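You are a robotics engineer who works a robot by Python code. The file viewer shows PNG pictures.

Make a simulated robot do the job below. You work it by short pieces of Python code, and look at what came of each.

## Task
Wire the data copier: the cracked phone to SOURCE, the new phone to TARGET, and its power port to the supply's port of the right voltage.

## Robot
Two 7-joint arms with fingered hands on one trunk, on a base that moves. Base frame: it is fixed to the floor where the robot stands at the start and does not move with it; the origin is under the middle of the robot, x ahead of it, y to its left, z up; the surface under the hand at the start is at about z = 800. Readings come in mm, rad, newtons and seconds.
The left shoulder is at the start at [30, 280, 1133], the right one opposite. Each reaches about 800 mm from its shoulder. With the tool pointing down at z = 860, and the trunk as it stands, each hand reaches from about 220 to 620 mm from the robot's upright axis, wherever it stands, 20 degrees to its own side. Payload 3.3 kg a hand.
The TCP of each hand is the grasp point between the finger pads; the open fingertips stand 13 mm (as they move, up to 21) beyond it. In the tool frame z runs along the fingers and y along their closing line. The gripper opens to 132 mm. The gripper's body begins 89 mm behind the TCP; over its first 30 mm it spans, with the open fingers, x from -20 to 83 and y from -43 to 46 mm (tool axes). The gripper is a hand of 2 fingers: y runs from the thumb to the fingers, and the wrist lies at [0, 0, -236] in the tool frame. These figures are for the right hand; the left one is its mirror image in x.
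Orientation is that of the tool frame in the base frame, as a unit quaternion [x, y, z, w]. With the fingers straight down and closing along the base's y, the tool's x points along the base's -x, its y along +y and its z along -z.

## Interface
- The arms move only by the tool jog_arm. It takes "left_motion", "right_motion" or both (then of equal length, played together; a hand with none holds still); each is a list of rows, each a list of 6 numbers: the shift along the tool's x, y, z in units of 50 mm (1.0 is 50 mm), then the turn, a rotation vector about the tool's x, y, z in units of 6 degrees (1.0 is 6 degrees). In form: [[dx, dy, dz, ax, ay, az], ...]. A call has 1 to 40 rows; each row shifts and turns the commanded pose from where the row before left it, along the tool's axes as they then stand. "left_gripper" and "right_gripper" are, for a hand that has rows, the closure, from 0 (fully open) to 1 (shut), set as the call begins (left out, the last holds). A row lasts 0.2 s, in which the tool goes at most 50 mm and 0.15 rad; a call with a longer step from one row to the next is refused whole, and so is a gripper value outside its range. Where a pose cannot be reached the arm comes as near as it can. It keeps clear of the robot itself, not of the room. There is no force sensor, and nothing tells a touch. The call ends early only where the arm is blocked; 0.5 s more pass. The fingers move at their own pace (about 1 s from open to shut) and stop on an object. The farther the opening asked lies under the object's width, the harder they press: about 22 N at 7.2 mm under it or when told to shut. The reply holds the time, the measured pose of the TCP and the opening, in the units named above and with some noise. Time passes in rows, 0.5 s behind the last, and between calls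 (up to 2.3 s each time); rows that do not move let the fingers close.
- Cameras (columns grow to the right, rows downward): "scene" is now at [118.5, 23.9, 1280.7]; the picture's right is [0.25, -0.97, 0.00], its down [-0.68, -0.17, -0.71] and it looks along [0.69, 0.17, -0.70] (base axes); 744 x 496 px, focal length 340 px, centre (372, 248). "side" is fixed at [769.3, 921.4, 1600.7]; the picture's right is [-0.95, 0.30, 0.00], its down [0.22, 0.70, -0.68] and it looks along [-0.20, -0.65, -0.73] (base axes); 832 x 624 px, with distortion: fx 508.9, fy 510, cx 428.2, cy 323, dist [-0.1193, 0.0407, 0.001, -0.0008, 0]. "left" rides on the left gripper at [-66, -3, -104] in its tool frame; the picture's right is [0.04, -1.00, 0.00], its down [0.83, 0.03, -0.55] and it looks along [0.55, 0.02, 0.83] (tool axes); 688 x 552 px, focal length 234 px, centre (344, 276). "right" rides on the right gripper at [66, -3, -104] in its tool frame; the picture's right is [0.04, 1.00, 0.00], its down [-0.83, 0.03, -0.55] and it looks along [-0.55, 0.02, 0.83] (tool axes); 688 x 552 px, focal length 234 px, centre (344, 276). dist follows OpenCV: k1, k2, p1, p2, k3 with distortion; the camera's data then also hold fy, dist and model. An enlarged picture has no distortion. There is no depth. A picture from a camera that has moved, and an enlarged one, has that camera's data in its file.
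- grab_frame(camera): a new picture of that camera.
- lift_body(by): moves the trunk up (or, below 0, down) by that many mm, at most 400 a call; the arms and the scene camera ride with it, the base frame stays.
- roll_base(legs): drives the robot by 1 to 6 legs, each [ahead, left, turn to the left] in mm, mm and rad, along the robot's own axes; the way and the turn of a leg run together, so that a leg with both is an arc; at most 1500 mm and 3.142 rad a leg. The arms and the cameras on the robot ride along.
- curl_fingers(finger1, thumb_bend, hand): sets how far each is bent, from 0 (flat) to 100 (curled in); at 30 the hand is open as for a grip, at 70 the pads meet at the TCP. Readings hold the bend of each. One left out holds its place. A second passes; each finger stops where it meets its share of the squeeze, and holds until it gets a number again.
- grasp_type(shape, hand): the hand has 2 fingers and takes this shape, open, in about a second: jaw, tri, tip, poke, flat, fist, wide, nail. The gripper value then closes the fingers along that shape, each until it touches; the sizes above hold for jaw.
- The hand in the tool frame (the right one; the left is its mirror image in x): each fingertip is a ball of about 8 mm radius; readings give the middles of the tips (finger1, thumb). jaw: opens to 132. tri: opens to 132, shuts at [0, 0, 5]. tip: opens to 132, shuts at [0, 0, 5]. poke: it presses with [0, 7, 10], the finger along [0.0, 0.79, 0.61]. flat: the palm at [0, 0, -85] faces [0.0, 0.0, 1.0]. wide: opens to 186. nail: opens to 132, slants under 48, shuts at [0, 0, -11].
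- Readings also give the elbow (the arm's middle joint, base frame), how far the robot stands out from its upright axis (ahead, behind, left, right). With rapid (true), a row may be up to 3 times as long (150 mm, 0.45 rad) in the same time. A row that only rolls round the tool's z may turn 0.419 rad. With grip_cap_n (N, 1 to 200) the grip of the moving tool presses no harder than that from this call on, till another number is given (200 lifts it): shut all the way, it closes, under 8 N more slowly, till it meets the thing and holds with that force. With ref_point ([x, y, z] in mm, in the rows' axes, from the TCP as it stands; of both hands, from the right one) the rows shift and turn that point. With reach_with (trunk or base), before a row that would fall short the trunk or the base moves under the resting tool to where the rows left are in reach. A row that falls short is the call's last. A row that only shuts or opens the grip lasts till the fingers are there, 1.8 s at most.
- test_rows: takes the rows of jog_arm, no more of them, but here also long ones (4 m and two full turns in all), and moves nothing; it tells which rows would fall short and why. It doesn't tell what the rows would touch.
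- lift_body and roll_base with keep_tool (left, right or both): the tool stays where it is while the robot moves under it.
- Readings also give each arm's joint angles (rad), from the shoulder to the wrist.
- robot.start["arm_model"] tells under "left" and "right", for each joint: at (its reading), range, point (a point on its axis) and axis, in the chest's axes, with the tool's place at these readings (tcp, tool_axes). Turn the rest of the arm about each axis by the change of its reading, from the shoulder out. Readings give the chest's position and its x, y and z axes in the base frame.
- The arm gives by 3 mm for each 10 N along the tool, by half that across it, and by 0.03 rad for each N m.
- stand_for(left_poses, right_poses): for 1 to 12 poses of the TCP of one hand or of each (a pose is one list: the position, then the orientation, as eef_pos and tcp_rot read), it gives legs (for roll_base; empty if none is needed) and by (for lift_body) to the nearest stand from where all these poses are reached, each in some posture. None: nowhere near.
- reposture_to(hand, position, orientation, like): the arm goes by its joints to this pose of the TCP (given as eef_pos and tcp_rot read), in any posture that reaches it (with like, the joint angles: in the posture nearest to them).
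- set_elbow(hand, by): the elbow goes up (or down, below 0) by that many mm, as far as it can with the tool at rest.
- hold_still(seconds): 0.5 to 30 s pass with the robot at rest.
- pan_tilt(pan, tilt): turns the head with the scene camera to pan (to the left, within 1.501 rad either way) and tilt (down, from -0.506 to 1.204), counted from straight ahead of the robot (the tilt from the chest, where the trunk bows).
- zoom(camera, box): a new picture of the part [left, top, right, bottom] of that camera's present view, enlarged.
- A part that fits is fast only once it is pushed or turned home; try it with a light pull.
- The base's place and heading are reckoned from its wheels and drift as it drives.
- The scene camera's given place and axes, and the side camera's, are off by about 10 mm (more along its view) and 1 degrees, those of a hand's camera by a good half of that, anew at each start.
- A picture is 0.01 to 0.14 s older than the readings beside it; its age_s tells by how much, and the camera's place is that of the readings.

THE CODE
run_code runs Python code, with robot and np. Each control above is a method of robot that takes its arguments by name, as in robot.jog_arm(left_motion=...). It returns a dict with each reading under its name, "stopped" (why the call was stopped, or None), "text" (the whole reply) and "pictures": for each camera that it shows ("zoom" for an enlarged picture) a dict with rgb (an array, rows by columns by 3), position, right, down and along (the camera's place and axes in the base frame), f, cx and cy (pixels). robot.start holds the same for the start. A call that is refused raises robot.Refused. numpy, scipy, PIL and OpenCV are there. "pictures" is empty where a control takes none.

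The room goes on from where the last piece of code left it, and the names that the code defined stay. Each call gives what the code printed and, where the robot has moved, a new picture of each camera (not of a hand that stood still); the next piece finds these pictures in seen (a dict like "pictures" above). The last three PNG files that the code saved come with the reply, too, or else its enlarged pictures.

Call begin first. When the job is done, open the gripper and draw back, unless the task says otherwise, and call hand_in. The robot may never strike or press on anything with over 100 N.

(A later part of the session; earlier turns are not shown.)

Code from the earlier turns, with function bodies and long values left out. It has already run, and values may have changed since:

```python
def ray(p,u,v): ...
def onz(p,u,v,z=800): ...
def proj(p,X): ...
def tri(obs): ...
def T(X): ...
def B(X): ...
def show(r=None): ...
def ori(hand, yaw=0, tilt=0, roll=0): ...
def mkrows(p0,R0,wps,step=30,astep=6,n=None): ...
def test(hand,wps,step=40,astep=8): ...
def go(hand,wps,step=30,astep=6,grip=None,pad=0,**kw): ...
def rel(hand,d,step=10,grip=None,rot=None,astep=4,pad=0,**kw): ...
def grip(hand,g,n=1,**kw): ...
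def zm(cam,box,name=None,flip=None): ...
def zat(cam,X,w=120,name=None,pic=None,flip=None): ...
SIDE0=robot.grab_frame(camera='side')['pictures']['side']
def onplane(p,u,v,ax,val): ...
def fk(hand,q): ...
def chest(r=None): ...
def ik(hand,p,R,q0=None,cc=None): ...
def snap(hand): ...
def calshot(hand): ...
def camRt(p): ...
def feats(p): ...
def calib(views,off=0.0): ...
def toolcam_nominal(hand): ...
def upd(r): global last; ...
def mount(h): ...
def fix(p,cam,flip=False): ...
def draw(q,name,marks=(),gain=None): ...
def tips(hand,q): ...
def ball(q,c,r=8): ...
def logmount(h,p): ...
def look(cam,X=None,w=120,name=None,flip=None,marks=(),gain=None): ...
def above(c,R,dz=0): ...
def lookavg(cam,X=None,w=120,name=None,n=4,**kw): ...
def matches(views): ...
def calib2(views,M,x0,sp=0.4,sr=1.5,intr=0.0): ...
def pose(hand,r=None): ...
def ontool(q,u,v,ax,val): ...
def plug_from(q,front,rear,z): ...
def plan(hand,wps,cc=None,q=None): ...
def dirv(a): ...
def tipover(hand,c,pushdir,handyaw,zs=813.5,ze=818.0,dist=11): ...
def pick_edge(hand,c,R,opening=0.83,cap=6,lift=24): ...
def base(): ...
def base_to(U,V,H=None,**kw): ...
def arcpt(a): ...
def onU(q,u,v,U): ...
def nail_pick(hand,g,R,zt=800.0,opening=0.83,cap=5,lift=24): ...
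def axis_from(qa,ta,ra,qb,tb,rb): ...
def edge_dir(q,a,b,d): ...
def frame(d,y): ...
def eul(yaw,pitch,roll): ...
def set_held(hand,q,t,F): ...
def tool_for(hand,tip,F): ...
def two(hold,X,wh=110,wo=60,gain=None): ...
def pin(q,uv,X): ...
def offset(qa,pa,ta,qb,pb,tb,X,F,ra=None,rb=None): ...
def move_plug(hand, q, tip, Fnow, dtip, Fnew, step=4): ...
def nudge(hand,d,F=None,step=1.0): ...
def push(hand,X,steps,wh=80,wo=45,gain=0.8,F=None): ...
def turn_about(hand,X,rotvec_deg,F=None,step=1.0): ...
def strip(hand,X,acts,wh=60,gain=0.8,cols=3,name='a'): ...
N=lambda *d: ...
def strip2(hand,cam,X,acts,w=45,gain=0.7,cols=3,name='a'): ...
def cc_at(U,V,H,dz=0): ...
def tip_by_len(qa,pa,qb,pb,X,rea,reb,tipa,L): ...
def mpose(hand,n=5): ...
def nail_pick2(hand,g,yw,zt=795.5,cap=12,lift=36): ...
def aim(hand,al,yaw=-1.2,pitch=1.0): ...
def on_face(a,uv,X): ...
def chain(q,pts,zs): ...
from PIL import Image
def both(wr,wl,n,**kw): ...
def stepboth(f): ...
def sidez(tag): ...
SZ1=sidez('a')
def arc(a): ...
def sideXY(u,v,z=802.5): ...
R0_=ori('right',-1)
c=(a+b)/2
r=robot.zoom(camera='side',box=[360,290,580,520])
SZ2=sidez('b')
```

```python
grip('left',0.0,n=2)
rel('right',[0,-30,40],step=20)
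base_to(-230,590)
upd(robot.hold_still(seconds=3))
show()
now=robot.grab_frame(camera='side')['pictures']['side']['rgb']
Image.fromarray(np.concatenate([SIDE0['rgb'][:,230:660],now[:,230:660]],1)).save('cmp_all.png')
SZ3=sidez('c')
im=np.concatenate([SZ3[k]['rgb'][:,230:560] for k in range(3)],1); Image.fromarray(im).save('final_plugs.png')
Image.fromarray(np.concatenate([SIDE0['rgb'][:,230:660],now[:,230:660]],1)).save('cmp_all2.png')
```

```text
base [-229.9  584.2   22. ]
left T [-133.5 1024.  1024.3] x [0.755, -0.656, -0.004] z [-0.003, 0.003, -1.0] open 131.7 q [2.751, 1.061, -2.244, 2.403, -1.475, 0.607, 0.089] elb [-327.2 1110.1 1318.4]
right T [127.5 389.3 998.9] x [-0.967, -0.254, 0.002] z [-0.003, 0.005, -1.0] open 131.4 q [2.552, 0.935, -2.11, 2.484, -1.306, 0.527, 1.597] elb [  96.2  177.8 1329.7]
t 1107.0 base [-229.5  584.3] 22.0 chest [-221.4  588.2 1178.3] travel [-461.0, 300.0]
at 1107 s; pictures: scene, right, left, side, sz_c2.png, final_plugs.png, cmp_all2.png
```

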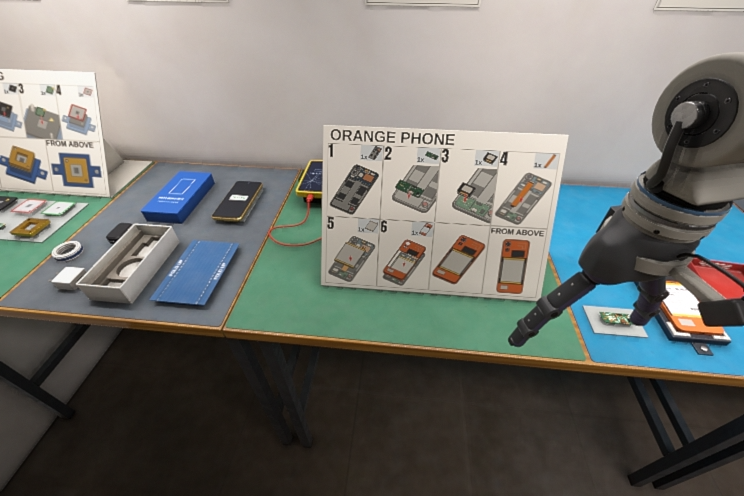

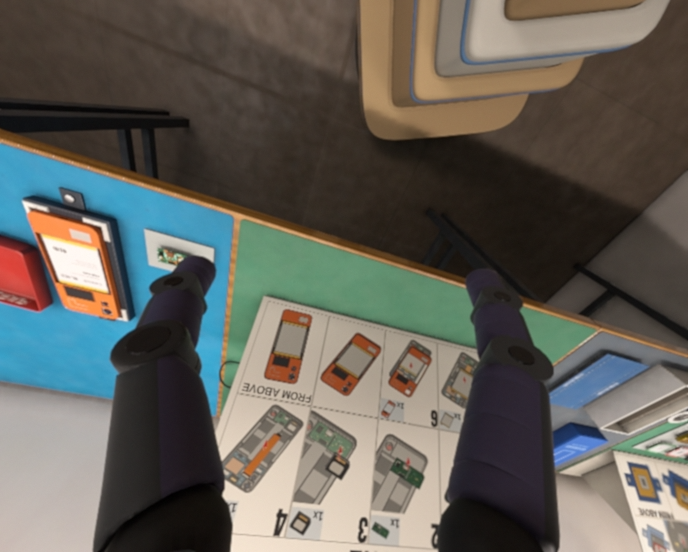

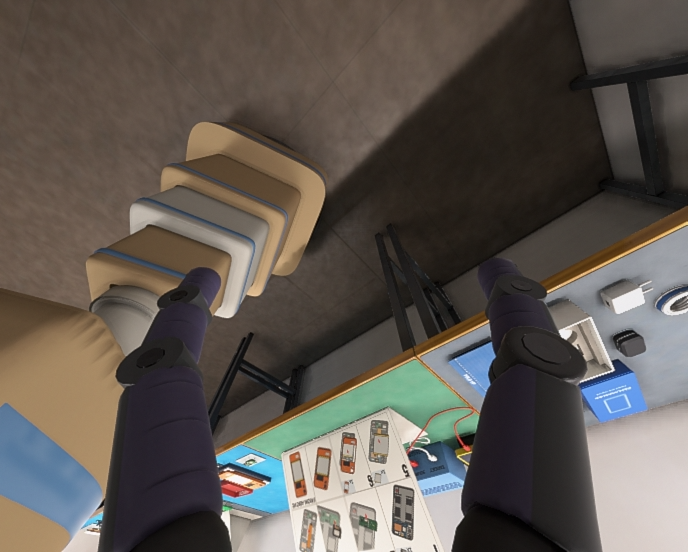

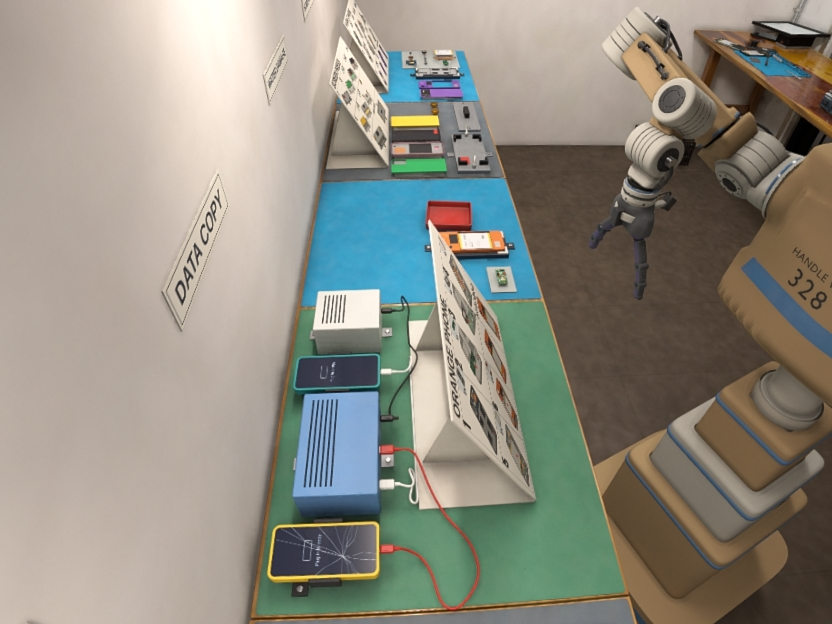

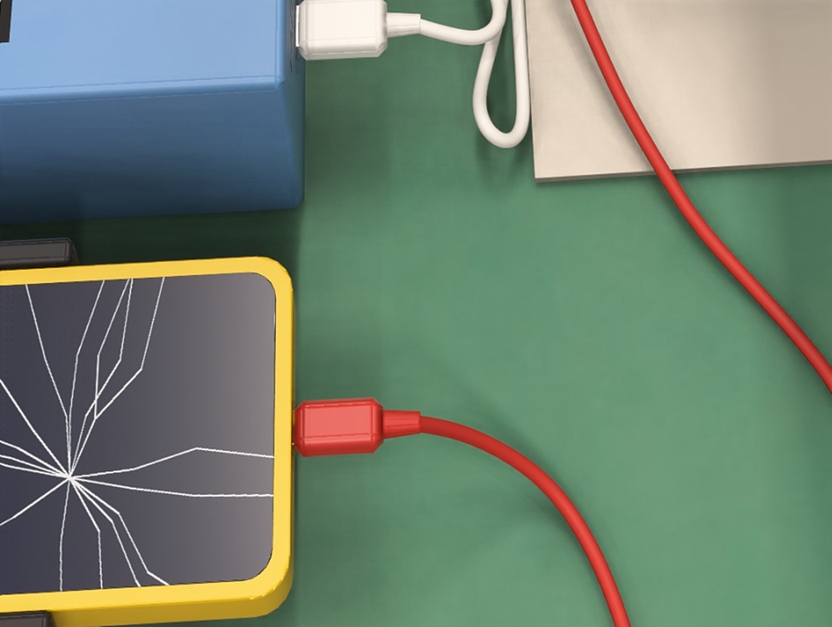

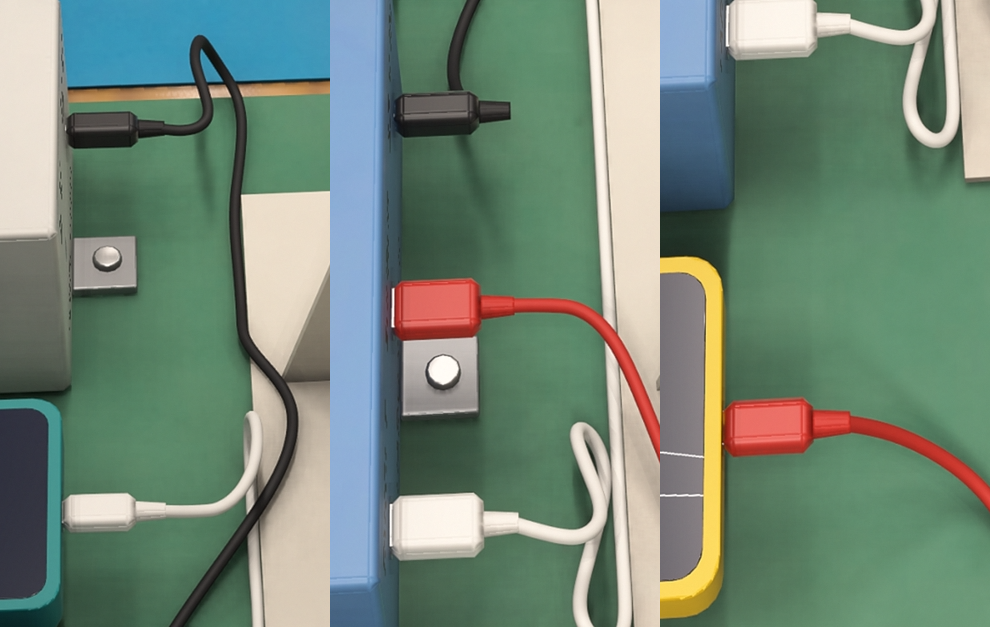

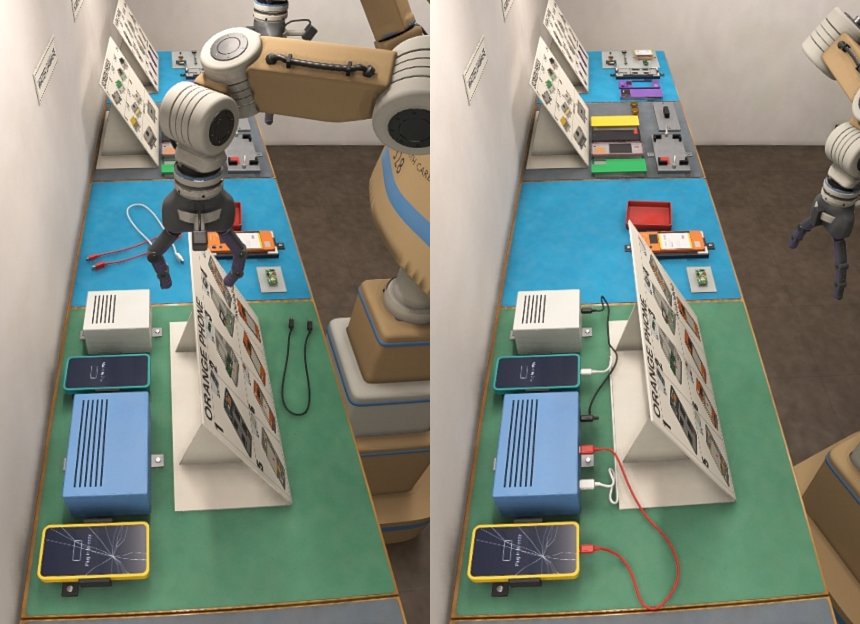

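Request:
hand_in()

```text
Handed in.
```

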